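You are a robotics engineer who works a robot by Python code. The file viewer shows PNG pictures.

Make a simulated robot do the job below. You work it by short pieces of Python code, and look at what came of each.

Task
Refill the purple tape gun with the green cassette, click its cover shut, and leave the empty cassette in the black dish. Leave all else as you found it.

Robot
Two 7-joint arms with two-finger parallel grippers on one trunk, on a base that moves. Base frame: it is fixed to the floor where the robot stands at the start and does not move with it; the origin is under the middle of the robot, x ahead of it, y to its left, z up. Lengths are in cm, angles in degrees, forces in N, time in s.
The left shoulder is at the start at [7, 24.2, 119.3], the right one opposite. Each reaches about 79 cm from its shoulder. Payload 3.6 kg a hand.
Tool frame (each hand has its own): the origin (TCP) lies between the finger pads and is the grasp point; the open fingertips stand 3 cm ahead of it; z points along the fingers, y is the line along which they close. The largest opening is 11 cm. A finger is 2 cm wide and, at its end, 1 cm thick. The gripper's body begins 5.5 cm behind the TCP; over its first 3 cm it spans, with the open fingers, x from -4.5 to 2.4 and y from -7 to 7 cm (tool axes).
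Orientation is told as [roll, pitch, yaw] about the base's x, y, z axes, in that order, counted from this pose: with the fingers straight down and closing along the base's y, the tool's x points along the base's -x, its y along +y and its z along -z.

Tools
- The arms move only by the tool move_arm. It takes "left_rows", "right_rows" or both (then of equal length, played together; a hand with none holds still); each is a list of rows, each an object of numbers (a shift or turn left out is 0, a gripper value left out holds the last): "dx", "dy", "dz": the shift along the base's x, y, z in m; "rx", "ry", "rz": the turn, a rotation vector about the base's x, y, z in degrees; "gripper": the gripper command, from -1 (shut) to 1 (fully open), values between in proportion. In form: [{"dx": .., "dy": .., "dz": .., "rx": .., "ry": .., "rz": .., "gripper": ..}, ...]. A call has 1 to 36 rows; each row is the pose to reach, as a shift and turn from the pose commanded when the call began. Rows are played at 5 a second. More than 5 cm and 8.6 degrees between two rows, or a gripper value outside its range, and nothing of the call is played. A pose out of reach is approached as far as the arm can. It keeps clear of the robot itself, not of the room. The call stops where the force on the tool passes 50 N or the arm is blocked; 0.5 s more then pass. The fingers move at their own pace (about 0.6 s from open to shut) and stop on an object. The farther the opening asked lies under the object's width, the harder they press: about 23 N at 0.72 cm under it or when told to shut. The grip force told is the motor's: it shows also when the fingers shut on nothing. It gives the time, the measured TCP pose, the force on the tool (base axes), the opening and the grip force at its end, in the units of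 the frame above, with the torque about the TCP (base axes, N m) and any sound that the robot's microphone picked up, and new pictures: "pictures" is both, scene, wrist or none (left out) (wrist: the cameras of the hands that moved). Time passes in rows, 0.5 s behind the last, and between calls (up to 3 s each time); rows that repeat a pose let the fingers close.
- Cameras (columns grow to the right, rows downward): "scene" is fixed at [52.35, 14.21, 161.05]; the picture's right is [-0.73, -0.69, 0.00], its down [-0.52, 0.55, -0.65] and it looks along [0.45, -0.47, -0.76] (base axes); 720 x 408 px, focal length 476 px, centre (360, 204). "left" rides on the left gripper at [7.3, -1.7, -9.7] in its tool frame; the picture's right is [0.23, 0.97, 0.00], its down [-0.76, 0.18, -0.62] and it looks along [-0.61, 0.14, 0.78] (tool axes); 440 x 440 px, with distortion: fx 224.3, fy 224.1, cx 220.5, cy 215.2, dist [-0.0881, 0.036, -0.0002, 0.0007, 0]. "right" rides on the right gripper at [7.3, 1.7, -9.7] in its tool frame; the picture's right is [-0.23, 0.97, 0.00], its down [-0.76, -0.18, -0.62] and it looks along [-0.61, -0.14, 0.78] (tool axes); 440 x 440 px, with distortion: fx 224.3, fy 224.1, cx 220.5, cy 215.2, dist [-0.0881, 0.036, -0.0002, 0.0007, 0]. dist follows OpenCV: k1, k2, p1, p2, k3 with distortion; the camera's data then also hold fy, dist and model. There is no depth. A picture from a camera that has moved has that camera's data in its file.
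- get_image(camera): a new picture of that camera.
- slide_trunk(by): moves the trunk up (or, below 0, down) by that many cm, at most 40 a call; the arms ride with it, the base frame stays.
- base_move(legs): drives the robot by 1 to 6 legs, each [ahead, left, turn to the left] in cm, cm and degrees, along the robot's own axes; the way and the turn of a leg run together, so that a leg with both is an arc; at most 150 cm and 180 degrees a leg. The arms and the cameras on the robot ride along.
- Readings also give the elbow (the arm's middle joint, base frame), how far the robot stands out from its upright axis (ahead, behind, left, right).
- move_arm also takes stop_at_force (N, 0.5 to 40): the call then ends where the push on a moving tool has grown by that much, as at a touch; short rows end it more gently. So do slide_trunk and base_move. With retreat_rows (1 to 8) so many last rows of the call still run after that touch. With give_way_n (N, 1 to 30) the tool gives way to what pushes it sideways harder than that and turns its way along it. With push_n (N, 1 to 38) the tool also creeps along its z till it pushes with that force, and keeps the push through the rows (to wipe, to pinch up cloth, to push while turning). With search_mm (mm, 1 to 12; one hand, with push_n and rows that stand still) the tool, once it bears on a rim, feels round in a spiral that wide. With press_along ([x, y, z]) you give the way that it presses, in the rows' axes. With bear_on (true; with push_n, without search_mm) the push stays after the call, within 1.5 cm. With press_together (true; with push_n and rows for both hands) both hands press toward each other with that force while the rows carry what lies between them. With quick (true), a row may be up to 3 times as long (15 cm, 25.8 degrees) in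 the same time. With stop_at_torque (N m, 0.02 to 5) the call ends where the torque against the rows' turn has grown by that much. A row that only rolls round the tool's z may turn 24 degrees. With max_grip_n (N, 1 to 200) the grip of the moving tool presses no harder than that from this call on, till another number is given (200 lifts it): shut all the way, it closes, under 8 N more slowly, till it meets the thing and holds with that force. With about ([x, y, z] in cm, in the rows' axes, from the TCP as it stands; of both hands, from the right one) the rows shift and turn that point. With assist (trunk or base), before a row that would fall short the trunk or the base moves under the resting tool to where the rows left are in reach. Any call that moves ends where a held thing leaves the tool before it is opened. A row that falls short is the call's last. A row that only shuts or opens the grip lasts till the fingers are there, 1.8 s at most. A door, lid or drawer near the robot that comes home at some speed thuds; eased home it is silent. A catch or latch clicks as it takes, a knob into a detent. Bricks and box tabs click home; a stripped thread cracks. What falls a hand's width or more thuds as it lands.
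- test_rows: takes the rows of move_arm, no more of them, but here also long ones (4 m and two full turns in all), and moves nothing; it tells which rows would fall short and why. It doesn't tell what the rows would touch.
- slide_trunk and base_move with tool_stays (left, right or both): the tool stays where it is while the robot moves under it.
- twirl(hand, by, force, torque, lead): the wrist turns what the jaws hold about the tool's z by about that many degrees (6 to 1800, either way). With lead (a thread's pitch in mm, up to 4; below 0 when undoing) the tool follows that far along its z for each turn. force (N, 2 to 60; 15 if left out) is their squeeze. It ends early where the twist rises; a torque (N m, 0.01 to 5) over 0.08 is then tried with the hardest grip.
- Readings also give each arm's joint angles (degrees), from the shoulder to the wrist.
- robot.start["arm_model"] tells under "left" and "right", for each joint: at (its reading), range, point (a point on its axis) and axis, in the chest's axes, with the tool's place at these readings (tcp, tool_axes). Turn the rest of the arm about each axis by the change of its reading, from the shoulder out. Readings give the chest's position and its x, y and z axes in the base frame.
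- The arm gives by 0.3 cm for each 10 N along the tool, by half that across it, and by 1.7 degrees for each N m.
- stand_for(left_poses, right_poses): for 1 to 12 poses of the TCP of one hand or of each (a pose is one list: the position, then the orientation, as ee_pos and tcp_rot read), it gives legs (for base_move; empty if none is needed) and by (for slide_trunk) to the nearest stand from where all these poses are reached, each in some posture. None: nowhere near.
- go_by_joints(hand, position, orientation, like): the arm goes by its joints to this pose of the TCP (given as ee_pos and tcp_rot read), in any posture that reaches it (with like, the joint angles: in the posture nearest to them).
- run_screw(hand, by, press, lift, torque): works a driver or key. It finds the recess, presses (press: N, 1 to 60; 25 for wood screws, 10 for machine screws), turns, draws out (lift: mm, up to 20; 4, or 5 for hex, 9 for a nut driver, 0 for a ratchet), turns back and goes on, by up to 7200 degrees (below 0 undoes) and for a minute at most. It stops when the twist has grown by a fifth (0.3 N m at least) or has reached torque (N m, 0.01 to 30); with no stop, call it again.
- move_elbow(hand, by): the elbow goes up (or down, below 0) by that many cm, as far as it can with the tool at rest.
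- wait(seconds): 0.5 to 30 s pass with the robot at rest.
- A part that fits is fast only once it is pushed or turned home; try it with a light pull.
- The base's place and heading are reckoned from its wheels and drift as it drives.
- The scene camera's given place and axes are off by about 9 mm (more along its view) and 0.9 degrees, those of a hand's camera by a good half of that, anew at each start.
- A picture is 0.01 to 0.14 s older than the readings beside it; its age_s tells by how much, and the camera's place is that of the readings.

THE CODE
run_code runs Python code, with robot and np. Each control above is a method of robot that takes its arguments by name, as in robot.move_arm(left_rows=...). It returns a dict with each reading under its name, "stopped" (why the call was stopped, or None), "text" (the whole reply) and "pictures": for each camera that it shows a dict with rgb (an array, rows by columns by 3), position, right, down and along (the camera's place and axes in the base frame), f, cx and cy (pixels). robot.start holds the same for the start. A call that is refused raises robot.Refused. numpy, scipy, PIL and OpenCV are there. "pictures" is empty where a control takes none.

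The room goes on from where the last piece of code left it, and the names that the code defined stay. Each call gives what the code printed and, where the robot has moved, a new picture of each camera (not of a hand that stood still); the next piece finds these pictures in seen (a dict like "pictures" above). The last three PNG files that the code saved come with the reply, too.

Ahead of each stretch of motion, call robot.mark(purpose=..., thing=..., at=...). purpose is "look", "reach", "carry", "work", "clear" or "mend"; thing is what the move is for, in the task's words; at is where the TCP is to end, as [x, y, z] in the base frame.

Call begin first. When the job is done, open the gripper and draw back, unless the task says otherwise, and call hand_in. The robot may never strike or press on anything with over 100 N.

Request:
begin()

```text
The code runs in /workdir/runs/start0.
t: 0.0
left_ee_pos: [43.12, 22.88, 106.96]
left_tcp_rot: [-0.1, -0.2, 0.0]
left_ft_force: [0.1, -0.1, 0.3]
left_torque: [-0.02, -0.02, -0.01]
left_grip_width: 11.01
left_grasp_force: 0.0
left_joint angles: [101.1, 52.6, -80.8, 116.5, 139.8, -123.6, 107.5]
left_elbow: [28.23, 47.23, 120.89]
right_ee_pos: [38.35, -14.88, 111.84]
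right_tcp_rot: [-0.1, 0.0, 0.1]
right_ft_force: [-0.5, 0.7, 0.0]
right_torque: [0.0, 0.0, 0.02]
right_grip_width: 10.98
right_grasp_force: 0.1
right_joint angles: [125.9, 41.0, -98.6, 120.9, -100.9, 106.8, -136.0]
right_elbow: [29.87, -42.49, 130.62]
trunk travel left (down, up): [-30.9, 45.4]
robot x, y, heading: [-0.02, -0.32, -0.2]
stands out: [48.5, 27.2, 53.9, 49.0]
chest position: [5.09, -0.02, 119.43]
chest axes: [[0.9901, 0.0, -0.1402], [0.0, 1.0, 0.0], [0.1402, 0.0, 0.9901]]
at 0 s; pictures: scene, right, left
```

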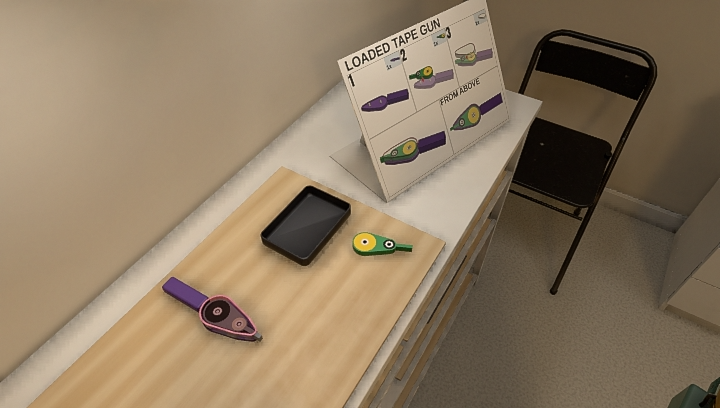

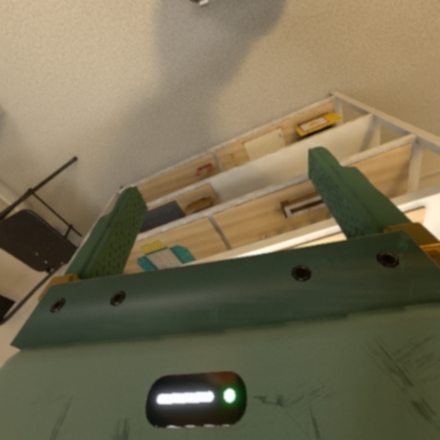

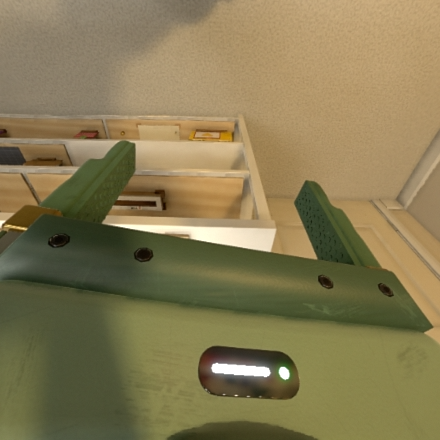

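```python
from PIL import Image
import cv2, os
print(os.getcwd())
print(robot.start.keys())
P=robot.start['pictures']
for k,v in P.items():
    print(k,{a:(b if a!='rgb' else b.shape) for a,b in v.items()})
def crop(img,box,s,name):
    im=Image.fromarray(img).crop(box)
    im=im.resize((int(im.width*s),int(im.height*s)),Image.LANCZOS); im.save(name)
sc=P['scene']['rgb']
crop(sc,(330,0,520,210),5,'a.png')
crop(sc,(150,260,280,360),8,'b.png')
crop(sc,(250,175,430,275),6,'c.png')
print(robot.start['arm_model'])
```

```text
/workdir/runs/start0
dict_keys(['stopped', 'text', 't', 'left_ee_pos', 'left_tcp_rot', 'left_ft_force', 'left_torque', 'left_grip_width', 'left_grasp_force', 'left_joint angles', 'left_elbow', 'right_ee_pos', 'right_tcp_rot', 'right_ft_force', 'right_torque', 'right_grip_width', 'right_grasp_force', 'right_joint angles', 'right_elbow', 'trunk travel left (down, up)', 'robot x, y, heading', 'stands out', 'chest position', 'chest axes', 'pictures', 'arm_model'])
scene {'position': array([ 52.35,  14.21, 161.05]), 'right': array([-0.7278, -0.6858,  0.    ]), 'down': array([-0.5201,  0.552 , -0.6518]), 'along': array([ 0.447 , -0.4744, -0.7584]), 'f': 476.5, 'cx': 360.0, 'cy': 204.0, 'age_s': 0.029, 'rgb': (408, 720, 3)}
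right {'position': array([ 31.08, -13.16, 121.78]), 'right': array([2.282e-01, 9.737e-01, 4.000e-04]), 'down': array([ 0.7623, -0.179 ,  0.622 ]), 'along': array([ 0.6056, -0.1417, -0.783 ]), 'f': 224.3, 'cx': 220.5, 'cy': 215.2, 'fy': 224.1, 'dist': array([-0.0881,  0.036 , -0.0002,  0.0007,  0.    ]), 'model': 'radial', 'age_s': 0.041, 'rgb': (440, 440, 3)}
left {'position': array([ 35.78,  21.19, 116.78]), 'right': array([-0.2288,  0.9735, -0.0013]), 'down': array([0.7605, 0.1796, 0.6241]), 'along': array([ 0.6078,  0.1418, -0.7813]), 'f': 224.3, 'cx': 220.5, 'cy': 215.2, 'fy': 224.1, 'dist': array([-0.0881,  0.036 , -0.0002,  0.0007,  0.    ]), 'model': 'radial', 'age_s': 0.029, 'rgb': (440, 440, 3)}
{'left': {'at': [101.07, 52.65, -80.76, 116.48, 139.79, -123.57, 107.52], 'range': [[-66.0, 170.0], [-23.0, 147.0], [-147.0, 147.0], [2.0, 144.0], [-164.0, 164.0], [-164.0, 164.0], [-172.0, 172.0]], 'point': [[1.94, 17.36, 0.02], [1.93, 24.17, 0.02], [7.51, 31.61, 1.11], [22.67, 47.22, 4.57], [28.83, 40.31, 7.34], [36.59, 22.87, 11.73], [37.37, 22.87, 6.28]], 'axis': [[0.0, -1.0, 0.0], [-0.1925, 0.0, 0.9813], [-0.5954, -0.7949, -0.1168], [0.3152, -0.0974, -0.944], [-0.3961, 0.8905, -0.2241], [-0.8887, 0.2613, 0.3768], [-0.1429, 0.0008, 0.9897]], 'slides': [False, False, False, False, False, False, False], 'tcp': [39.3, 22.86, -7.08], 'tool_axes': [[-0.9897, 0.0002, -0.1429], [0.0003, 1.0, -0.0007], [0.1429, -0.0008, -0.9897]]}, 'right': {'at': [125.91, 41.04, -98.57, 120.94, -100.89, 106.77, -136.04], 'range': [[-66.0, 170.0], [-23.0, 147.0], [-147.0, 147.0], [2.0, 144.0], [-164.0, 164.0], [-164.0, 164.0], [-172.0, 172.0]], 'point': [[1.94, -17.37, 0.02], [1.94, -24.18, 0.02], [7.65, -30.32, 4.16], [22.77, -42.49, 14.59], [27.17, -34.01, 16.05], [31.33, -14.87, 15.97], [32.09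, -14.87, 10.52]], 'axis': [[0.0, -1.0, 0.0], [0.5869, 0.0, -0.8096], [0.6106, -0.6567, 0.4427], [-0.5012, 0.1124, 0.858], [0.212, 0.9773, -0.0042], [-0.5254, 0.6233, -0.5792], [0.1397, 0.0001, -0.9902]], 'slides': [False, False, False, False, False, False, False], 'tcp': [33.98, -14.87, -2.85], 'tool_axes': [[-0.9902, 0.0, -0.1397], [-0.0001, 1.0, 0.0001], [0.1397, 0.0001, -0.9902]]}}
at 0 s; pictures: a.png, b.png, c.png
```

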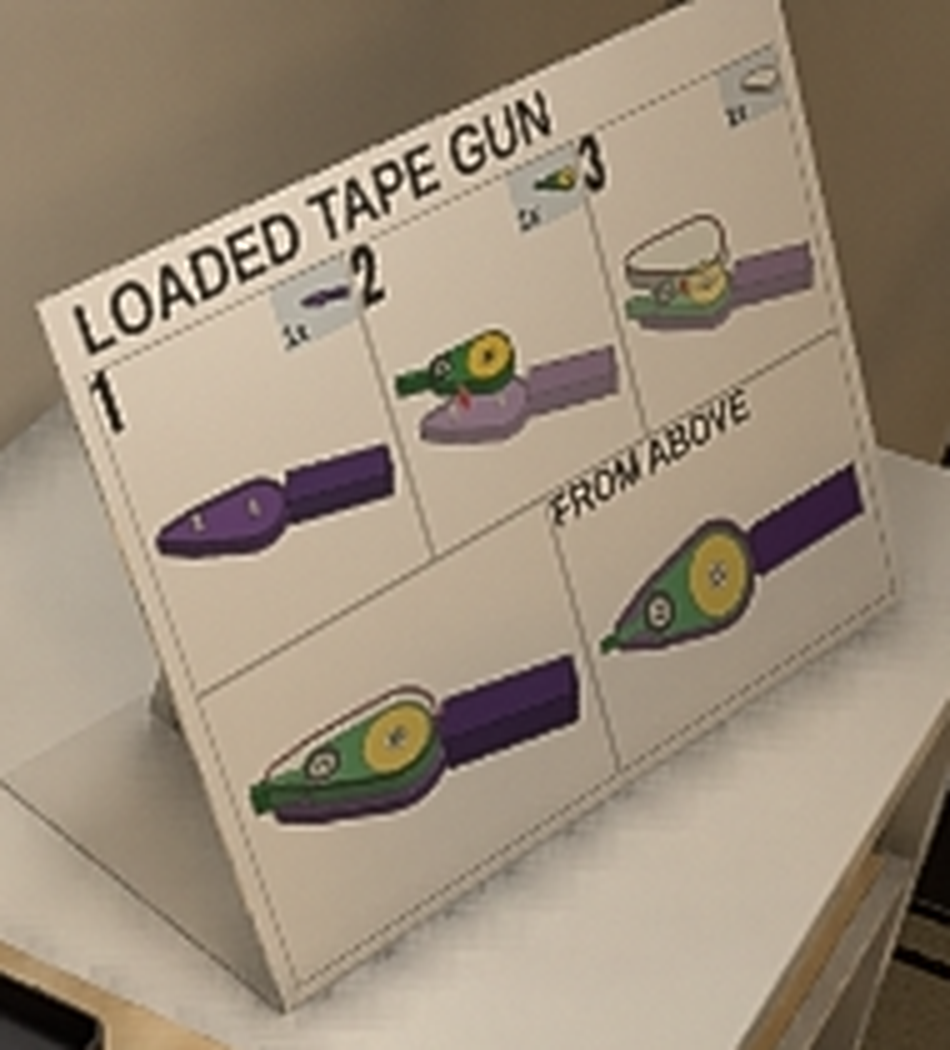

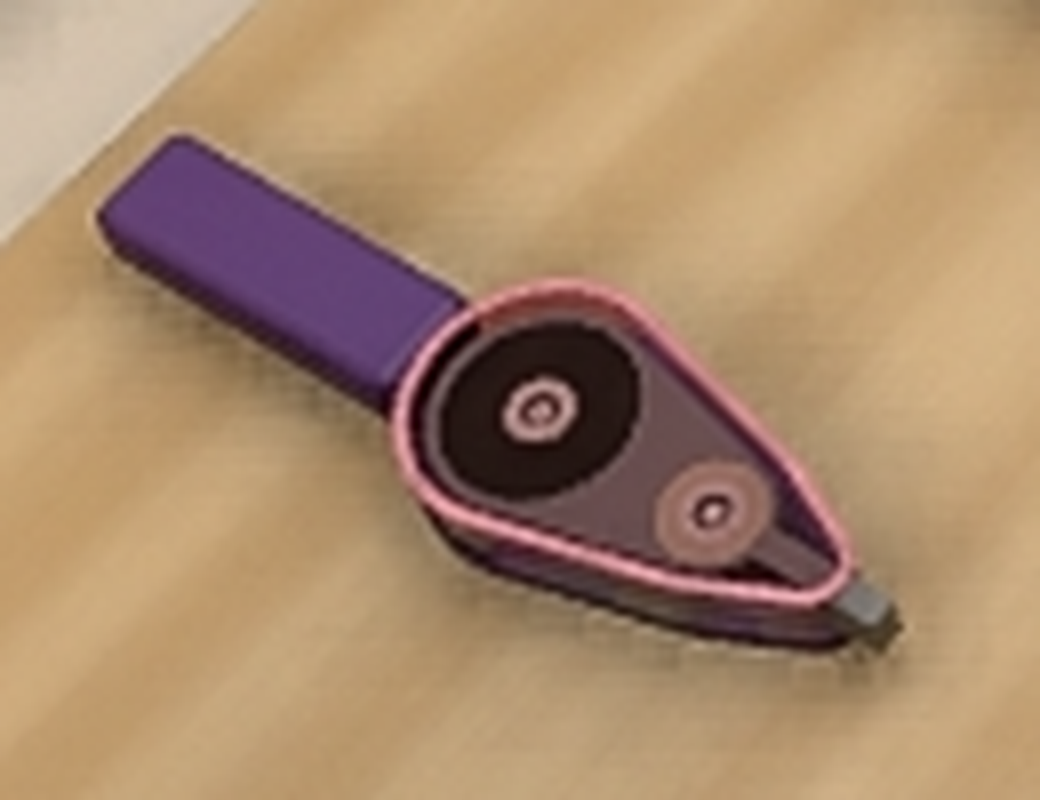

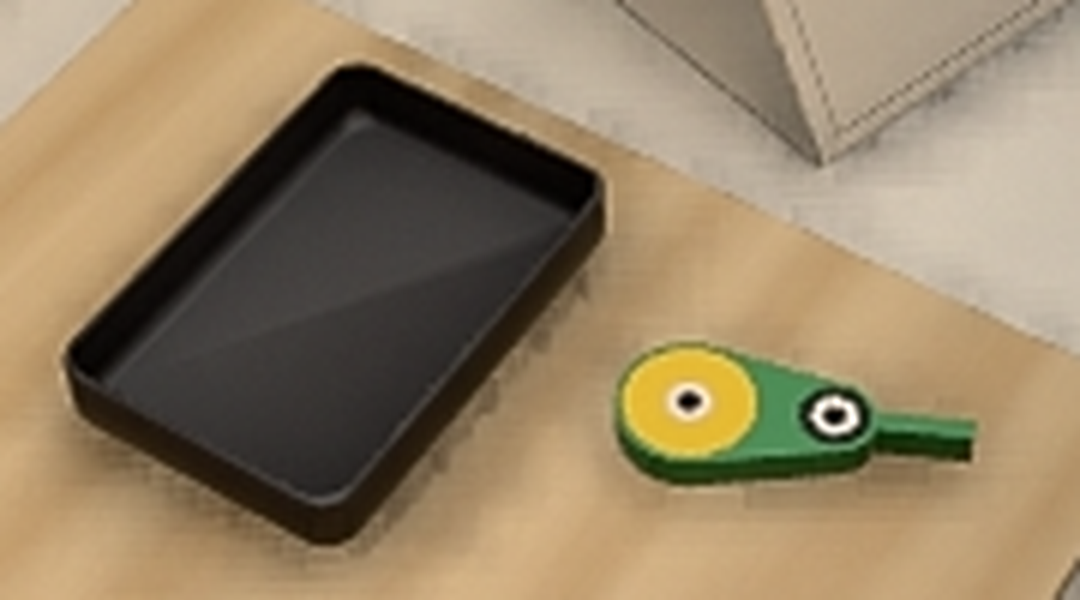

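```python
from scipy.spatial.transform import Rotation as Rot
def ray(c,u,v):
    if 'dist' in c:
        K=np.array([[c['f'],0,c['cx']],[0,c['fy'],c['cy']],[0,0,1]])
        x,y=cv2.undistortPoints(np.array([[[u,v]]],float),K,np.array(c['dist'],float))[0,0]
    else:
        x,y=(u-c['cx'])/c['f'],(v-c['cy'])/c['f']
    d=np.array(c['along'])+x*np.array(c['right'])+y*np.array(c['down'])
    return d/np.linalg.norm(d)
def onz(c,u,v,z):
    d=ray(c,u,v);p=np.array(c['position']);return p+d*(z-p[2])/d[2]
def proj(c,X):
    X=np.atleast_2d(np.array(X,float))-np.array(c['position'])
    x=X@c['right']/(X@c['along']);y=X@c['down']/(X@c['along'])
    if 'dist' in c:
        k1,k2,p1,p2,k3=c['dist'];r=x*x+y*y;k=1+k1*r+k2*r*r+k3*r**3
        x,y=x*k+2*p1*x*y+p2*(r+2*x*x),y*k+p1*(r+2*y*y)+2*p2*x*y
    return np.c_[c['cx']+c['f']*x,c['cy']+c.get('fy',c['f'])*y]
def avg(cam,n=6):
    L=[]
    for i in range(n):
        r=robot.get_image(camera=cam);c=r['pictures'][cam];L.append(c['rgb'].astype(float))
    c=dict(c);c['rgb']=np.mean(L,0).round().astype(np.uint8);c['t']=r.get('t');return c
S0=avg('scene',4);L0=P['left'];R0=P['right']
print(S0['t'])
crop(S0['rgb'],(0,0,720,408),2,'a.png')
crop(L0['rgb'],(0,80,440,300),3.5,'b.png')
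crop(R0['rgb'],(0,80,440,300),3.5,'c.png')
```

```text
None
at 0 s; pictures: a.png, b.png, c.png
```

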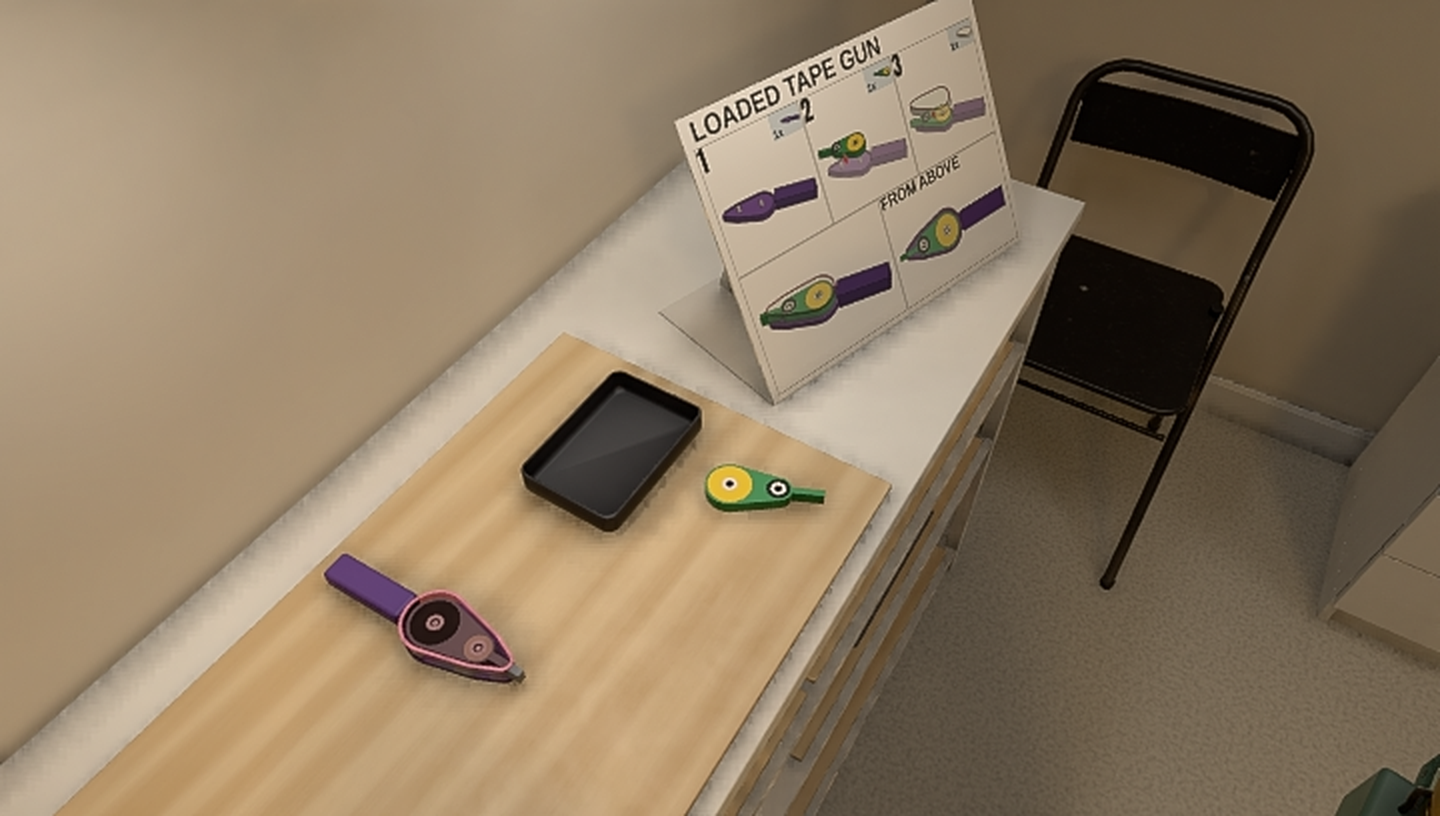

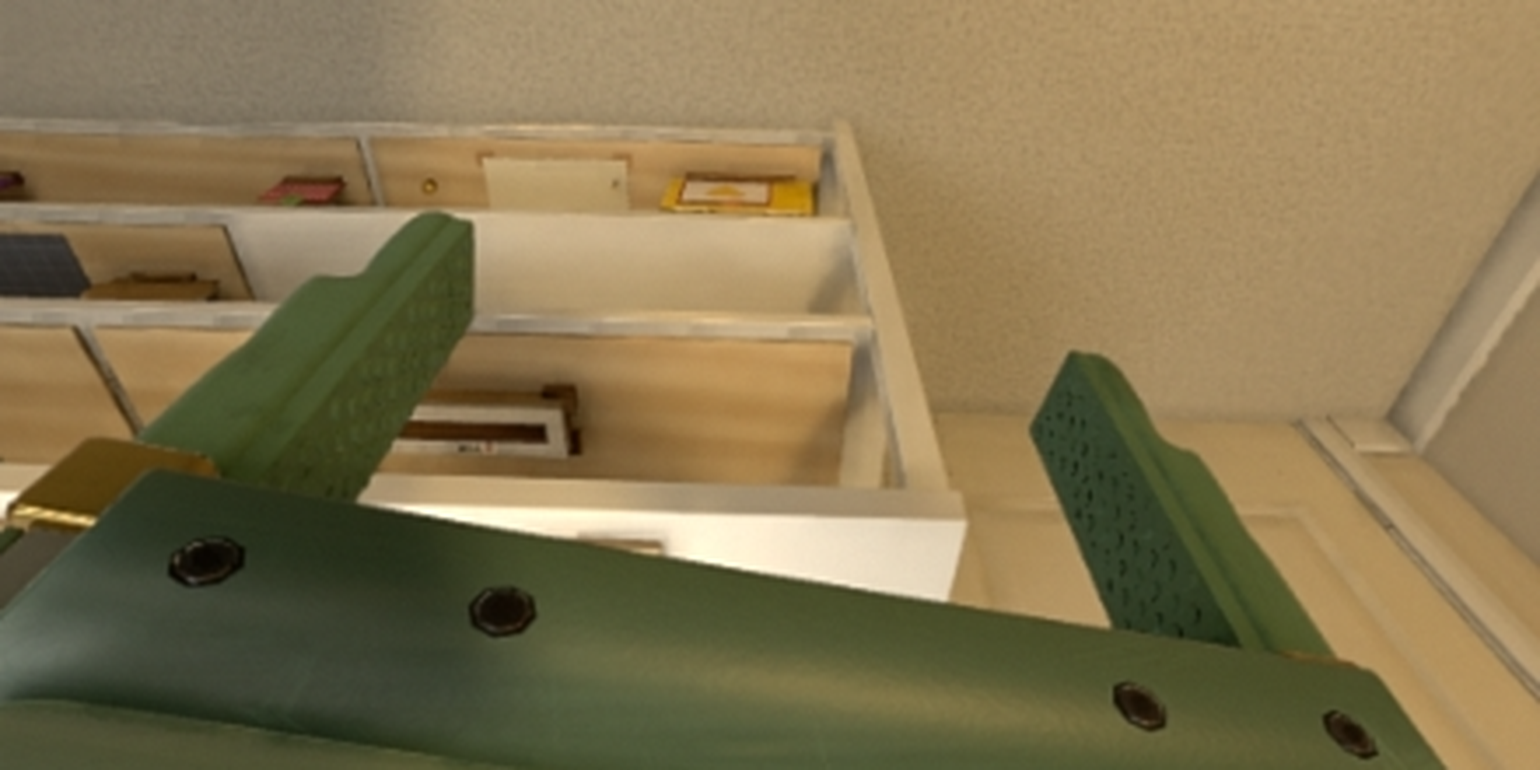

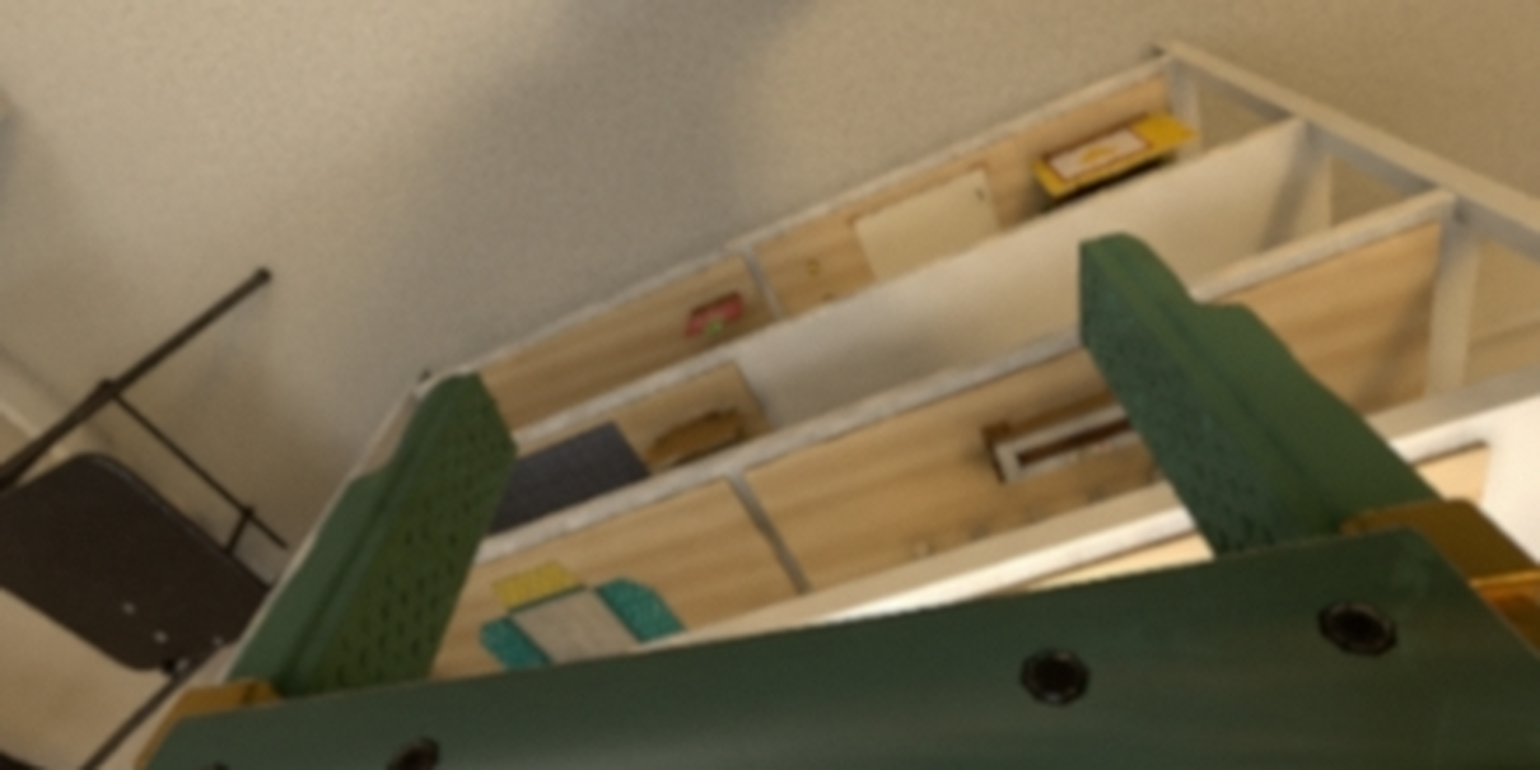

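```python
def tri(obs):
    A=np.zeros((3,3));b=np.zeros(3)
    for c,u,v in obs:
        d=ray(c,u,v);M=np.eye(3)-np.outer(d,d);A+=M;b+=M@np.array(c['position'])
    X=np.linalg.solve(A,b)
    return X,[np.round(proj(c,X)[0]-[u,v],1) for c,u,v in obs]
np.set_printoptions(precision=2,suppress=True)
print(tri([(L0,660/3.5,542/3.5+80),(R0,1487/3.5,447/3.5+80)]))
print(tri([(L0,842/3.5,120/3.5+80),(R0,1165/3.5,43/3.5+80)]))
print(onz(L0,842/3.5,120/3.5+80,0),onz(R0,1165/3.5,43/3.5+80,0),onz(R0,425/3.5,375/3.5+80,0))
for z in (80,85,88,90,92,95):
    print(z,'L corner',onz(L0,965/3.5,520/3.5+80,z),onz(L0,400/3.5,505/3.5+80,z),'S edge',onz(S0,542,102,z),onz(S0,360,407,z),'mat',onz(S0,445,243,z),onz(S0,343,407,z),onz(S0,282,167,z))
```

```text
(array([66.04, 21.98, 86.12]), [array([-0.3,  1.5]), array([-0.3, -1.4])])
(array([62.41, 37.62, -1.81]), [array([-0.1,  0.2]), array([ 0. , -0.3])])
[61.88 37.38  0.  ] [62.07 36.88  0.  ] [ 88.37 -91.82   0.  ]
80 L corner [65.28 40.63 80.  ] [72.31  5.55 80.  ] S edge [ 89.07 -97.7   80.  ] [69.98 -4.5  80.  ] mat [ 79.77 -40.86  80.  ] [72.02 -2.59 80.  ] [121.8  -32.17  80.  ]
85 L corner [61.27 37.99 85.  ] [67.35  7.67 85.  ] S edge [ 86.8 -90.8  85. ] [68.9  -3.35 85.  ] mat [ 78.08 -37.46  85.  ] [70.8  -1.55 85.  ] [117.52 -29.31  85.  ]
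88 L corner [58.86 36.41 88.  ] [64.37  8.95 88.  ] S edge [ 85.44 -86.65  88.  ] [68.24 -2.66 88.  ] mat [ 77.06 -35.43  88.  ] [70.07 -0.93 88.  ] [114.95 -27.59  88.  ]
90 L corner [57.26 35.35 90.  ] [62.38  9.8  90.  ] S edge [ 84.54 -83.89  90.  ] [67.81 -2.2  90.  ] mat [ 76.39 -34.07  90.  ] [69.59 -0.52 90.  ] [113.23 -26.45  90.  ]
92 L corner [55.65 34.29 92.  ] [60.39 10.65 92.  ] S edge [ 83.63 -81.13  92.  ] [67.37 -1.73 92.  ] mat [ 75.71 -32.71  92.  ] [69.1 -0.1 92. ] [111.52 -25.3   92.  ]
95 L corner [53.25 32.7  95.  ] [57.41 11.93 95.  ] S edge [ 82.27 -76.99  95.  ] [66.72 -1.04 95.  ] mat [ 74.69 -30.67  95.  ] [68.38  0.52 95.  ] [108.95 -23.58  95.  ]
at 0 s; pictures: none, as the robot has not moved
```

```python
def topview(c,z,xr,yr,s=20,name=None,grid=5):
    # up = +x, left = +y
    xs=np.arange(xr[1],xr[0],-1/s);ys=np.arange(yr[1],yr[0],-1/s)
    X,Y=np.meshgrid(xs,ys,indexing='ij')
    uv=proj(c,np.c_[X.ravel(),Y.ravel(),np.full(X.size,z)]).astype(np.float32)
    im=cv2.remap(c['rgb'],uv[:,0].reshape(X.shape)-0.5,uv[:,1].reshape(X.shape)-0.5,cv2.INTER_CUBIC).copy()
    if grid:
        ov=im.copy()
        for x in np.arange(np.ceil(xr[0]/grid)*grid,xr[1],grid):
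            r=int(round((xr[1]-x)*s));cv2.line(ov,(0,r),(im.shape[1],r),(0,255,255),1);cv2.putText(im,'%g'%x,(2,r-2),0,0.45,(0,0,255),1);cv2.putText(ov,'%g'%x,(2,r-2),0,0.45,(0,0,255),1)
        for y in np.arange(np.ceil(yr[0]/grid)*grid,yr[1],grid):
            r=int(round((yr[1]-y)*s));cv2.line(ov,(r,0),(r,im.shape[0]),(0,255,255),1);cv2.putText(im,'%g'%y,(r+2,12),0,0.45,(0,0,255),1);cv2.putText(ov,'%g'%y,(r+2,12),0,0.45,(0,0,255),1)
        im=cv2.addWeighted(im,0.7,ov,0.3,0)
    if name: Image.fromarray(im).save(name)
    return im
topview(S0,87,(65,125),(-45,25),16,'a.png')
for n,(u,v),z in [('gun big',(217.5,311.2),88),('gun small',(239,324),88),('handle end',(167.7,282),88),('tip',(260.5,336.5),87.5),('cas big',(364.8,241.8),86.8),('cas small',(389,244.2),86.8),('cas tip',(412.5,247),86.8),('dish',(306,222),88)]:
    print(n,onz(S0,u,v,z))
```

```text
gun big [96.55  2.5  88.  ]
gun small [92.01  1.44 88.  ]
handle end [107.71   5.15  88.  ]
tip [87.91  0.3  87.5 ]
cas big [ 88.87 -25.89  86.8 ]
cas small [ 85.11 -28.65  86.8 ]
cas tip [ 81.41 -31.23  86.8 ]
dish [ 99.91 -20.85  88.  ]
at 0 s; pictures: a.png
```

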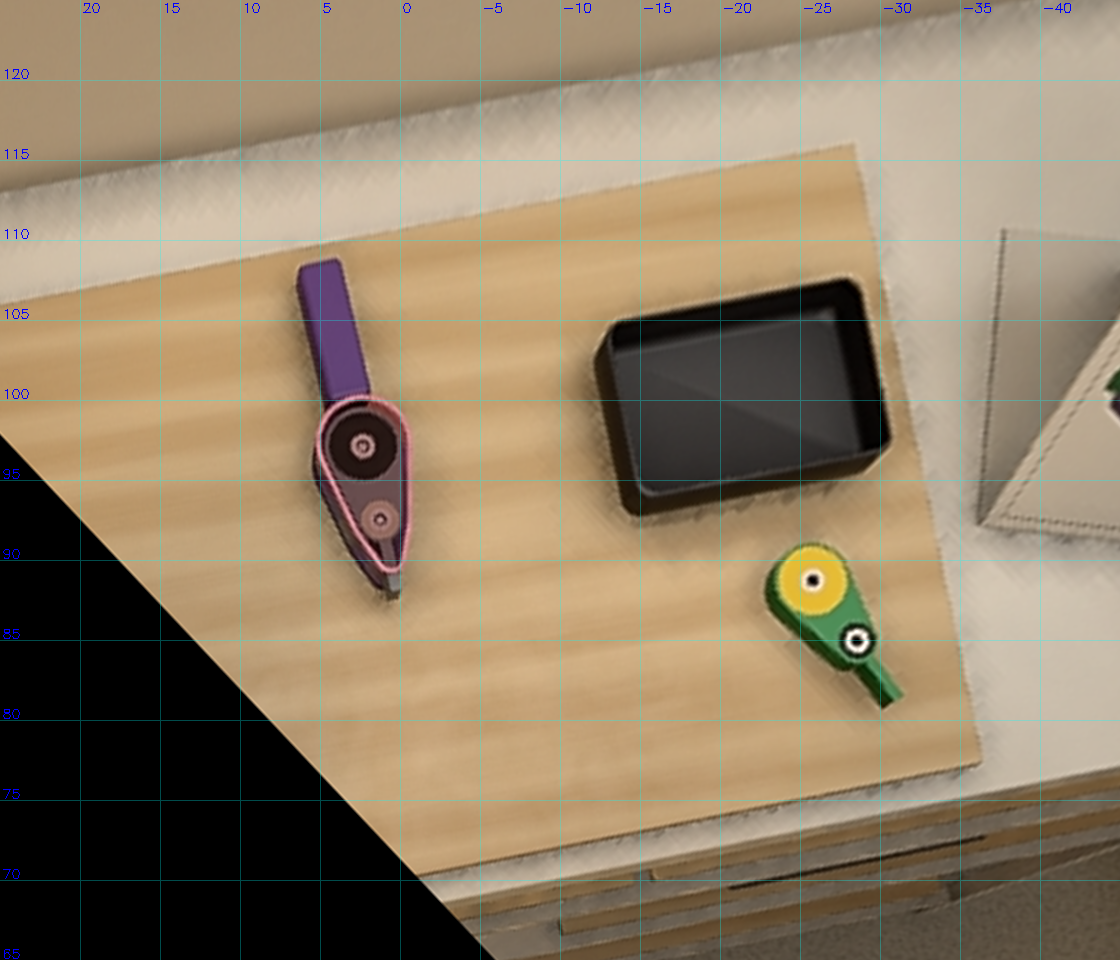

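```python
R0m=np.diag([-1.,1,-1])
def rpy2R(r): return Rot.from_euler('xyz',r,degrees=True).as_matrix()@R0m
def R2rpy(R): return Rot.from_matrix(R@R0m).as_euler('xyz',degrees=True)
print(rpy2R([0,-20,13]))
def sf(l=None,r=None):
    kw={}
    if l: kw['left_poses']=l
    if r: kw['right_poses']=r
    try:
        o=robot.stand_for(**kw);return o['text']
    except robot.Refused as e: return 'REF '+str(e)
for p in (0,-15,-30):
    print(p,sf(r=[[96.5,2.5,90,0,p,13],[88.9,-25.9,89,0,p,36],[100,-21,90,0,p,60]]))
for p in (0,-15,-30):
    print('L',p,sf(l=[[104,4.2,90,0,p,13]]))
print(sf(l=[[104,4.2,90,0,0,193]]))
print(sf(l=[[104,6.2,90,-45,0,13]]))
print(sf(l=[[104,4.2,90,0,0,13]],r=[[96.5,2.5,90,0,0,13]]))
print(sf(l=[[124,4.2,90,0,0,13]]))
```

```text
[[-0.92 -0.22  0.33]
 [-0.21  0.97  0.08]
 [-0.34  0.   -0.94]]
0 legs: [[37.5, 7.5, 0.0], [0.0, 0.0, 15.0]]
by: -10.0
-15 legs: [[37.5, 0.0, 0.0]]
by: -20.0
-30 legs: [[37.5, 0.0, 0.0]]
by: -10.0
L 0 legs: [[45.0, -15.0, 0.0]]
by: -10.0
L -15 legs: [[37.5, -15.0, 0.0]]
by: -20.0
L -30 legs: [[37.5, -15.0, 0.0]]
by: -10.0
legs: [[45.0, -15.0, 0.0]]
by: -10.0
legs: [[45.0, -15.0, 0.0]]
by: -10.0
legs: [[37.5, 0.0, 0.0]]
by: -20.0
legs: [[45.0, -15.0, 0.0], [0.0, 0.0, -30.0]]
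by: -20.0
at 0 s; pictures: scene
```

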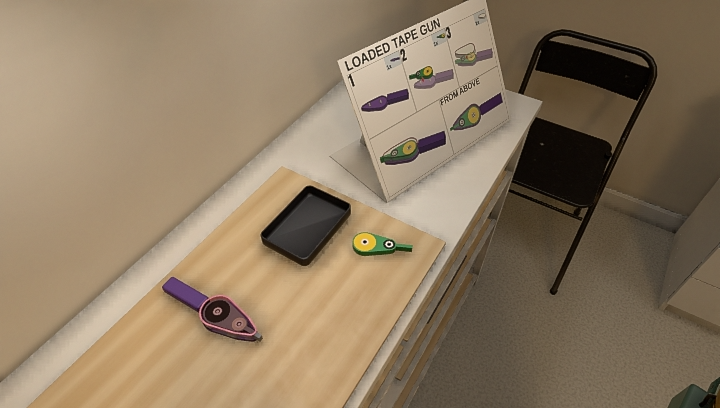

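```python
from scipy.optimize import least_squares
from scipy.spatial import cKDTree
AM=robot.start['arm_model']
def fk(side,q):
    m=AM[side];R=np.eye(3);t=np.zeros(3);pts=[]
    for i in range(7):
        p=np.array(m['point'][i]);a=np.array(m['axis'][i]);a=a/np.linalg.norm(a)
        pts.append(R@p+t)
        Ri=Rot.from_rotvec(a*np.radians(q[i]-m['at'][i])).as_matrix()
        t=t+R@(p-Ri@p);R=R@Ri
    return R@np.array(m['tcp'])+t,R@np.array(m['tool_axes']).T,np.array(pts)
st=robot.start
Cp=np.array(st['chest position']);CR=np.array(st['chest axes']).T
for s in('left','right'):
    p,R,pts=fk(s,st[s+'_joint angles']);print(CR@p+Cp,R2rpy(CR@R),CR@pts[3]+Cp)
    print([ (e,round(np.linalg.norm(fk(s,[0,0,0,e,0,0,0])[2][5]-pts[1]),1)) for e in (2,20,40,60,80)])
def box(x,y,z,d=0.7):
    g=np.meshgrid(*[np.linspace(a,b,max(2,int((b-a)/d)+1)) for a,b in(x,y,z)],indexing='ij');return np.c_[g[0].ravel(),g[1].ravel(),g[2].ravel()]
def hand(side,w):
    cy=-1.7 if side=='left' else 1.7
    wr=box((-4.5,4.5),(-4.5,4.5),(-23,-12),1.2);wr=wr[np.hypot(wr[:,0],wr[:,1])<4.6]
    return np.vstack([box((-4.5,2.4),(-7,7),(-8.5,-5.5)),box((-4.5,3),(-6,6),(-13,-8.5),1),box((5.3,9.3),(cy-2,cy+2),(-12.5,-8.7),1),wr,box((-1,1),(w/2,w/2+1.3),(-5.5,3)),box((-1,1),(-w/2-1.3,-w/2),(-5.5,3))])
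HL=hand('left',0);HR=hand('right',7.5)
# gun frame a,b,h (h above mat)
res=[]
for pr in (0,-10,-20):
    RR=rpy2R([0,pr,0]);tip=np.array([0,0,1.2]);A=(HR-[0,0,3])@RR.T+tip
    A=np.vstack([A+[0,0,k] for k in(0,2,4)]);T=cKDTree(A)
    best=[]
    for el in (25,30,35,45,55):
      for az in(-90,-75,-60):
        for roll in range(0,360,20):
            z=np.array([np.cos(np.radians(el))*np.cos(np.radians(az)),np.cos(np.radians(el))*np.sin(np.radians(az)),-np.sin(np.radians(el))])
            x=np.array([0,0,1.])-z*z[2];x/=np.linalg.norm(x);R=np.c_[x,np.cross(z,x),z]@Rot.from_euler('z',roll,degrees=True).as_matrix()
            B=(HL-[0,0,3])@R.T+[7,0,2.8]
            best.append((round(T.query(B[::2])[0].min(),1),round(B[HL[:,2]<-5,2].min(),1),el,az,roll))
    best=[b for b in best if b[1]>2.5];best.sort(reverse=True);print(pr,best[:10]); print('   ',[b for b in best if b[3]==-60][:5])
```

```text
[ 43.    22.82 106.91] [ 0.01 -0.16 -0.12] [ 28.2   47.18 120.79]
[(2, np.float64(60.1)), (20, np.float64(60.1)), (40, np.float64(58.4)), (60, np.float64(54.9)), (80, np.float64(49.7))]
[ 38.34 -14.89 111.83] [-0.04  0.06 -0.06] [ 29.69 -42.49 130.68]
[(2, np.float64(60.1)), (20, np.float64(60.1)), (40, np.float64(58.4)), (60, np.float64(54.9)), (80, np.float64(49.7))]
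0 [(np.float64(0.3), np.float64(3.2), 30, -90, 0), (np.float64(0.2), np.float64(3.4), 45, -90, 80), (np.float64(0.2), np.float64(3.2), 30, -75, 0), (np.float64(0.1), np.float64(7.2), 55, -75, 0), (np.float64(0.1), np.float64(7.1), 55, -60, 160), (np.float64(0.1), np.float64(7.1), 55, -75, 160), (np.float64(0.1), np.float64(7.1), 55, -90, 160), (np.float64(0.1), np.float64(7.0), 55, -90, 180), (np.float64(0.1), np.float64(6.6), 55, -75, 200), (np.float64(0.1), np.float64(6.6), 55, -90, 200)]
    [(np.float64(0.1), np.float64(7.1), 55, -60, 160), (np.float64(0.1), np.float64(6.1), 55, -60, 140), (np.float64(0.1), np.float64(6.0), 55, -60, 20), (np.float64(0.1), np.float64(5.6), 55, -60, 260), (np.float64(0.1), np.float64(5.6), 55, -60, 240)]
-10 [(np.float64(0.4), np.float64(3.6), 45, -90, 100), (np.float64(0.4), np.float64(3.2), 30, -90, 0), (np.float64(0.3), np.float64(3.7), 45, -90, 240), (np.float64(0.2), np.float64(5.6), 55, -90, 260), (np.float64(0.2), np.float64(5.6), 55, -90, 240), (np.float64(0.2), np.float64(5.6), 55, -90, 100), (np.float64(0.2), np.float64(5.4), 55, -90, 80), (np.float64(0.2), np.float64(5.2), 55, -90, 40), (np.float64(0.2), np.float64(4.1), 45, -90, 20), (np.float64(0.2), np.float64(3.2), 45, -90, 40)]
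    [(np.float64(0.1), np.float64(7.2), 55, -60, 0), (np.float64(0.1), np.float64(7.1), 55, -60, 160), (np.float64(0.1), np.float64(7.0), 55, -60, 180), (np.float64(0.1), np.float64(6.1), 55, -60, 220), (np.float64(0.1), np.float64(6.1), 55, -60, 140)]
-20 [(np.float64(1.3), np.float64(3.6), 45, -90, 260), (np.float64(0.9), np.float64(5.6), 55, -90, 260), (np.float64(0.8), np.float64(3.7), 45, -90, 240), (np.float64(0.7), np.float64(3.2), 30, -90, 0), (np.float64(0.5), np.float64(5.2), 55, -90, 40), (np.float64(0.5), np.float64(4.1), 45, -90, 20), (np.float64(0.4), np.float64(5.6), 55, -90, 240), (np.float64(0.4), np.float64(4.3), 45, -90, 220), (np.float64(0.4), np.float64(3.6), 45, -90, 100), (np.float64(0.4), np.float64(3.4), 45, -90, 280)]
    [(np.float64(0.1), np.float64(7.2), 55, -60, 0), (np.float64(0.1), np.float64(7.1), 55, -60, 160), (np.float64(0.1), np.float64(7.0), 55, -60, 180), (np.float64(0.1), np.float64(6.6), 55, -60, 200), (np.float64(0.1), np.float64(6.0), 55, -60, 20)]
at 0 s; pictures: none, as the robot has not moved
```

```python
cur={s:(np.array(st[s+'_ee_pos']),rpy2R(st[s+'_tcp_rot'])) for s in('left','right')}
def row(side,p,R,g=None):
    p0,Rr=cur[side];d=(np.array(p)-p0)/100;rv=Rot.from_matrix(R@Rr.T).as_rotvec(degrees=True)
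    r=dict(dx=d[0],dy=d[1],dz=d[2],rx=rv[0],ry=rv[1],rz=rv[2]);r={k:float(v) for k,v in r.items()}
    if g is not None:r['gripper']=float(g)
    return r
def Rel(el,az,roll):
    z=np.array([np.cos(np.radians(el))*np.cos(np.radians(az)),np.cos(np.radians(el))*np.sin(np.radians(az)),-np.sin(np.radians(el))])
    x=np.array([0,0,1.])-z*z[2];x/=np.linalg.norm(x);return np.c_[x,np.cross(z,x),z]@Rot.from_euler('z',roll,degrees=True).as_matrix()
O=np.array([40,0,100.])
for pr,a,el,az,roll in[(0,2,60,-90,0),(0,7,45,-90,270),(-15,7,45,-90,270),(-25,7,45,-90,270),(0,7.5,40,-90,90),(0,7,30,-80,0)]:
    RR=rpy2R([0,pr,0]);RL=Rel(el,az,roll)
    o=robot.test_rows(left_rows=[row('left',O+[a,0,2.3]-3*RL[:,2],RL,-1)],right_rows=[row('right',O+[0,0,1.2]-3*RR[:,2],RR,0.3)])
    print(pr,a,el,az,roll,o['text'],'\n')
Lp,LR=cur['left']
for u,v in[(40,217),(432,330),(0,268),(385,272)]:
    d=LR.T@ray(L0,u,v);c=np.array([7.3,-1.7,-9.7]);print(c+d*(2.4-7.3)/d[0])
```

```text
0 2 60 -90 0 left hand would fall short: row 1 (row 1: the arm would meet the other arm; short by 3.3 cm and 15.0 degrees; another posture of the arm reaches the last pose; with assist the robot looks for a place from which the rows are in reach)
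right hand would fall short: row 1 (row 1: the arm would meet the other arm; short by 2.3 cm and 0.0 degrees; another posture of the arm reaches the last pose; with assist the robot looks for a place from which the rows are in reach) 

0 7 45 -90 270 every row is in reach 

-15 7 45 -90 270 every row is in reach 

-25 7 45 -90 270 every row is in reach 

0 7.5 40 -90 90 every row is in reach 

0 7 30 -80 0 every row is in reach 

[ 2.4  -5.82 -4.96]
[ 2.4   5.79 -6.94]
[ 2.4  -5.62 -6.72]
[ 2.4   5.55 -4.91]
at 0 s; pictures: scene
```

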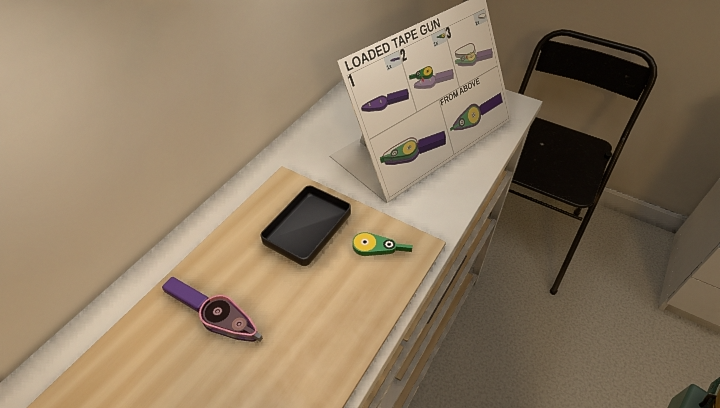

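```python
import time
t0=time.time()
def ok(pr,a,el,az,roll,up=0):
    RR=rpy2R([0,pr,0]);RL=Rel(el,az,roll)
    o=robot.test_rows(left_rows=[row('left',O+[a,12,2.3]-3*RL[:,2],RL,-1),row('left',O+[a,0,2.3]-3*RL[:,2],RL,-1)],right_rows=[row('right',O+[0,0,1.2+up]-3*RR[:,2],RR,0.3)]*2)
    return o['text'].startswith('every'),o['text']
for el,az,roll in[(45,-90,270),(45,-70,270),(40,-90,90),(40,-70,90),(30,-80,0),(30,-60,0),(35,-70,0),(40,-70,0),(45,-70,0),(35,-70,30),(35,-70,330)]:
    out=[]
    for a in (9,7,5,3,1):
        k,t=ok(0,a,el,az,roll);out.append((a,k if k else ('arm' if 'other arm' in t else t[35:90])))
    print(el,az,roll,out)
print(time.time()-t0)
```

```text
45 -90 270 [(9, True), (7, True), (5, True), (3, True), (1, True)]
45 -70 270 [(9, True), (7, True), (5, True), (3, True), (1, True)]
40 -90 90 [(9, True), (7, True), (5, True), (3, True), (1, True)]
40 -70 90 [(9, True), (7, True), (5, True), (3, True), (1, True)]
30 -80 0 [(9, True), (7, True), (5, True), (3, True), (1, True)]
30 -60 0 [(9, True), (7, True), (5, '2 (row 1: joint 7 at its end (1 is at the shoulder); sh'), (3, '2 (row 1: joint 7 at its end (1 is at the shoulder); sh'), (1, '2 (row 1: joint 7 at its end (1 is at the shoulder); sh')]
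35 -70 0 [(9, True), (7, True), (5, True), (3, True), (1, 'row 2: joint 3, 7 at its end (1 is at the shoulder); sh')]
40 -70 0 [(9, True), (7, True), (5, True), (3, 'row 2: joint 3, 7 at its end (1 is at the shoulder); sh'), (1, 'row 2: joint 3, 7 at its end (1 is at the shoulder); sh')]
45 -70 0 [(9, True), (7, True), (5, True), (3, 'row 2: joint 3, 7 at its end (1 is at the shoulder); sh'), (1, 'row 2: joint 3, 7 at its end (1 is at the shoulder); sh')]
35 -70 30 [(9, True), (7, True), (5, True), (3, 'row 2: joint 7 at its end (1 is at the shoulder); short'), (1, 'row 2: joint 7 at its end (1 is at the shoulder); short')]
35 -70 330 [(9, True), (7, True), (5, True), (3, True), (1, 'row 2: joint 3, 7 at its end (1 is at the shoulder); sh')]
16.639426708221436
at 0 s; pictures: scene
```

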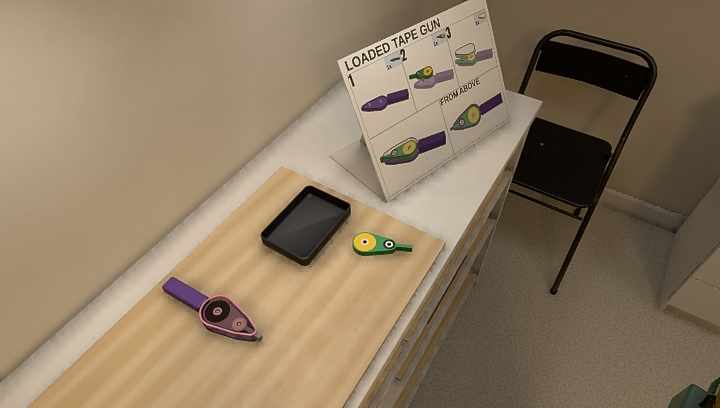

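```python
def ikpath(side,q,Cp,CR,poses,n=12):
    q=np.array(q,float);rg=np.array(AM[side]['range']);out=[]
    for (p1,R1) in poses:
        p0,Ra,_=fk(side,q);p0=CR@p0+Cp;Ra=CR@Ra
        rv=Rot.from_matrix(R1@Ra.T).as_rotvec()
        for s in np.linspace(0,1,n+1)[1:]:
            pt=p0+s*(np.array(p1)-p0);Rt=Rot.from_rotvec(s*rv).as_matrix()@Ra;qp=q.copy()
            def f(x):
                p,R,_=fk(side,x)
                return np.r_[CR@p+Cp-pt,0.3*Rot.from_matrix(CR@R@Rt.T).as_rotvec(degrees=True),0.003*(x-qp),0.03*((x-rg.mean(1))/np.ptp(rg,axis=1)*2)**4]
            r=least_squares(f,q,bounds=(rg[:,0],rg[:,1]));q=r.x
        p,R,pts=fk(side,q);out.append((q.round(),(CR@pts[3]+Cp).round(),round(float(np.linalg.norm(r.fun[:6])),2)))
    return out
Rz=lambda a:Rot.from_euler('z',a,degrees=True).as_matrix()
CR2=Rz(5)@Rot.from_euler('y',14,degrees=True).as_matrix();Cp2=np.array([37.5,3,0])+Rz(5)@[8,0,109.4]
for o in ikpath('right',st['right_joint angles'],Cp2,CR2,[([96.5,2.5,90],rpy2R([0,0,13])),([95,2.5,90],rpy2R([0,0,82])),([100,-19,90],rpy2R([0,0,95])),([88.9,-25.9,89],rpy2R([0,0,36]))]):print('R',o)
a=Rz(82)[:,0];tip=np.array([95,2.5,86.5])+7.5*a
for r in([0,45,82],[0,-30,-98]):
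    R=rpy2R(r);print('L',r,ikpath('left',st['left_joint angles'],Cp2,CR2,[(tip-3*R[:,2],R)],20))
    print(sf(l=[[*(tip-3*R[:,2]),*r]],r=[[96.5,2.5,90,0,0,13],[95,2.5,90,0,0,82],[100,-19,90,0,0,95]]))
print(sf(l=[[145,4.2,90,0,0,13]]))
```

```text
R (array([ 113.,   12., -105.,   71., -106.,   96., -161.]), array([ 80., -21., 113.]), 0.0)
R (array([ 141.,    3., -143.,  102.,  -90.,   39., -172.]), array([ 76., -18., 126.]), 7.4)
R (array([ 137.,   36., -147.,  112., -132.,   45., -172.]), array([ 74., -35., 121.]), 12.4)
R (array([ 145.,   52., -147.,  116., -104.,   70., -172.]), array([ 68., -42., 121.]), 3.26)
L [0, 45, 82] [(array([ 90.,  23., -78.,  66., 141., -84., 136.]), array([ 73.,  40., 102.]), 0.0)]
legs: [[37.5, 7.5, 0.0]]
by: -20.0
L [0, -30, -98] [(array([  78.,   12.,  -48.,   68.,  117., -117.,  -18.]), array([74., 35., 97.]), 0.0)]
legs: [[37.5, 7.5, 0.0]]
by: -20.0
legs: None
by: None
at 0 s; pictures: scene
```

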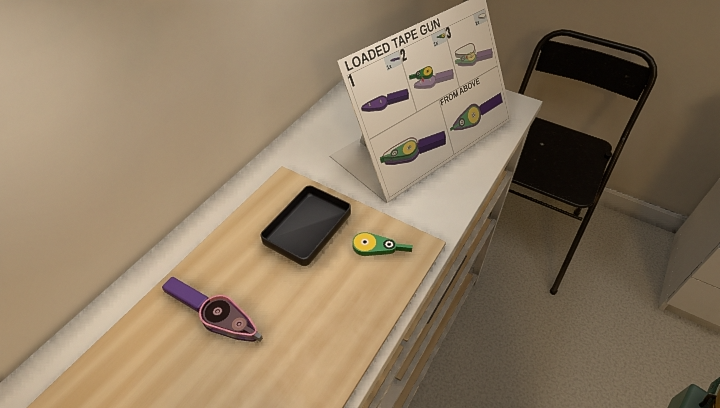

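```python
def iksol(side,Cp,CR,pt,Rt,elz=None,N=40,seed=0):
    rg=np.array(AM[side]['range']);rng=np.random.default_rng(seed);S=[]
    for i in range(N):
        def f(x):
            p,R,pts=fk(side,x)
            return np.r_[CR@p+Cp-pt,0.3*Rot.from_matrix(CR@R@Rt.T).as_rotvec(degrees=True),0.2*((CR@pts[3]+Cp)[2]-elz)]
        r=least_squares(f,rng.uniform(rg[:,0],rg[:,1]),bounds=(rg[:,0],rg[:,1]),max_nfev=60)
        if np.linalg.norm(r.fun)<0.1 and all(abs(r.x-s[0]).max()>3 for s in S):S.append((r.x,CR@fk(side,r.x)[2][3]+Cp))
    return S
for elz in (102,112,120):
  for q,e in iksol('right',Cp2,CR2,np.array([96.5,2.5,90]),rpy2R([0,0,13]),elz,30):
    if e[1]>-10: continue
    print(elz,q.round(),e.round())
    for o in ikpath('right',q,Cp2,CR2,[([95,2.5,90],rpy2R([0,0,82])),([100,-19,90],rpy2R([0,0,95])),([88.9,-25.9,89],rpy2R([0,0,36]))],6):print('     ',o)
```

```text
102 [  89.   10.  -64.   71.  118. -135.   97.] [ 80. -20. 102.]
      (array([  83.,    8.,  -55.,   76.,  120., -148.,   38.]), array([ 79., -20.,  99.]), 0.0)
      (array([  77.,   30.,  -41.,   77.,  122., -154.,    4.]), array([ 76., -32.,  98.]), 0.0)
      (array([  73.,   60.,  -52.,  108.,  127., -132.,   59.]), array([ 68., -45., 101.]), 0.0)
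112 [ 111.   13. -101.   71. -111.  100. -162.] [ 81. -22. 112.]
      (array([ 141.,    3., -143.,  102.,  -90.,   39., -172.]), array([ 76., -18., 126.]), 7.4)
      (array([ 137.,   36., -147.,  112., -132.,   45., -172.]), array([ 74., -35., 121.]), 12.4)
      (array([ 145.,   52., -147.,  116., -104.,   70., -172.]), array([ 68., -42., 121.]), 3.26)
112 [ 111.   13. -101.   71.  130. -100.   80.] [ 81. -22. 112.]
      (array([ 103.,   15.,  -89.,   76.,  125., -111.,   20.]), array([ 81., -23., 109.]), 0.0)
      (array([  99.,   40.,  -81.,   77.,  123., -116.,  -15.]), array([ 77., -36., 107.]), 0.0)
      (array([ 103.,   65.,  -91.,  108.,  124., -108.,   47.]), array([ 68., -46., 109.]), 0.0)
120 [ 128.    3. -133.   71.  -70.   75. -161.] [ 79. -17. 120.]
      (array([ 141.,    3., -143.,  102.,  -90.,   39., -172.]), array([ 76., -18., 126.]), 7.4)
      (array([ 137.,   36., -147.,  112., -132.,   45., -172.]), array([ 74., -35., 121.]), 12.4)
      (array([ 145.,   52., -147.,  116., -104.,   70., -172.]), array([ 68., -42., 121.]), 3.26)
120 [ 128.    4. -133.   71.  152.  -75.   61.] [ 79. -17. 120.]
      (array([ 120.,   11., -116.,   76.,  137.,  -87.,    6.]), array([ 80., -21., 116.]), 0.0)
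      (array([ 117.,   39., -112.,   77.,  132.,  -95.,  -26.]), array([ 77., -35., 114.]), 0.0)
      (array([ 130.,   61., -125.,  108.,  125.,  -89.,   38.]), array([ 68., -45., 115.]), 0.0)
at 0 s; pictures: none, as the robot has not moved
```

```python
last={}
def show(o,sides=('left','right')):
    global last;last=o
    print(o['text'])
robot.mark(purpose='reach',thing='purple tape gun',at=[76.6,-6.9,111.8])
o=robot.base_move(legs=[[37.5,5.3,3.2]]);show(o)
```

```text
t: 5.0
left_ee_pos: [78.49, 31.38, 107.07]
left_tcp_rot: [0.0, -0.1, 3.1]
left_ft_force: [-0.2, -0.3, 0.8]
left_torque: [0.01, 0.0, -0.01]
left_grip_width: 11.01
left_grasp_force: 0.1
left_joint angles: [101.1, 52.6, -80.8, 116.4, 139.9, -123.6, 107.5]
left_elbow: [62.35, 55.09, 120.81]
right_ee_pos: [75.72, -6.53, 111.89]
right_tcp_rot: [0.0, 0.1, 3.1]
right_ft_force: [0.6, 0.9, 0.1]
right_torque: [0.02, -0.01, 0.0]
right_grip_width: 10.98
right_grasp_force: 0.0
right_joint angles: [125.9, 41.1, -98.6, 121.0, -100.9, 106.8, -136.0]
right_elbow: [68.41, -34.47, 130.85]
trunk travel left (down, up): [-30.9, 45.4]
robot x, y, heading: [36.93, 6.38, 3.0]
stands out: [48.5, 28.5, 53.8, 49.0]
chest position: [41.59, 6.48, 119.53]
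chest axes: [[0.9887, 0.0537, -0.14], [-0.0542, 0.9985, 0.0002], [0.1398, 0.0074, 0.9902]]
at 5 s; pictures: scene, right, left
```

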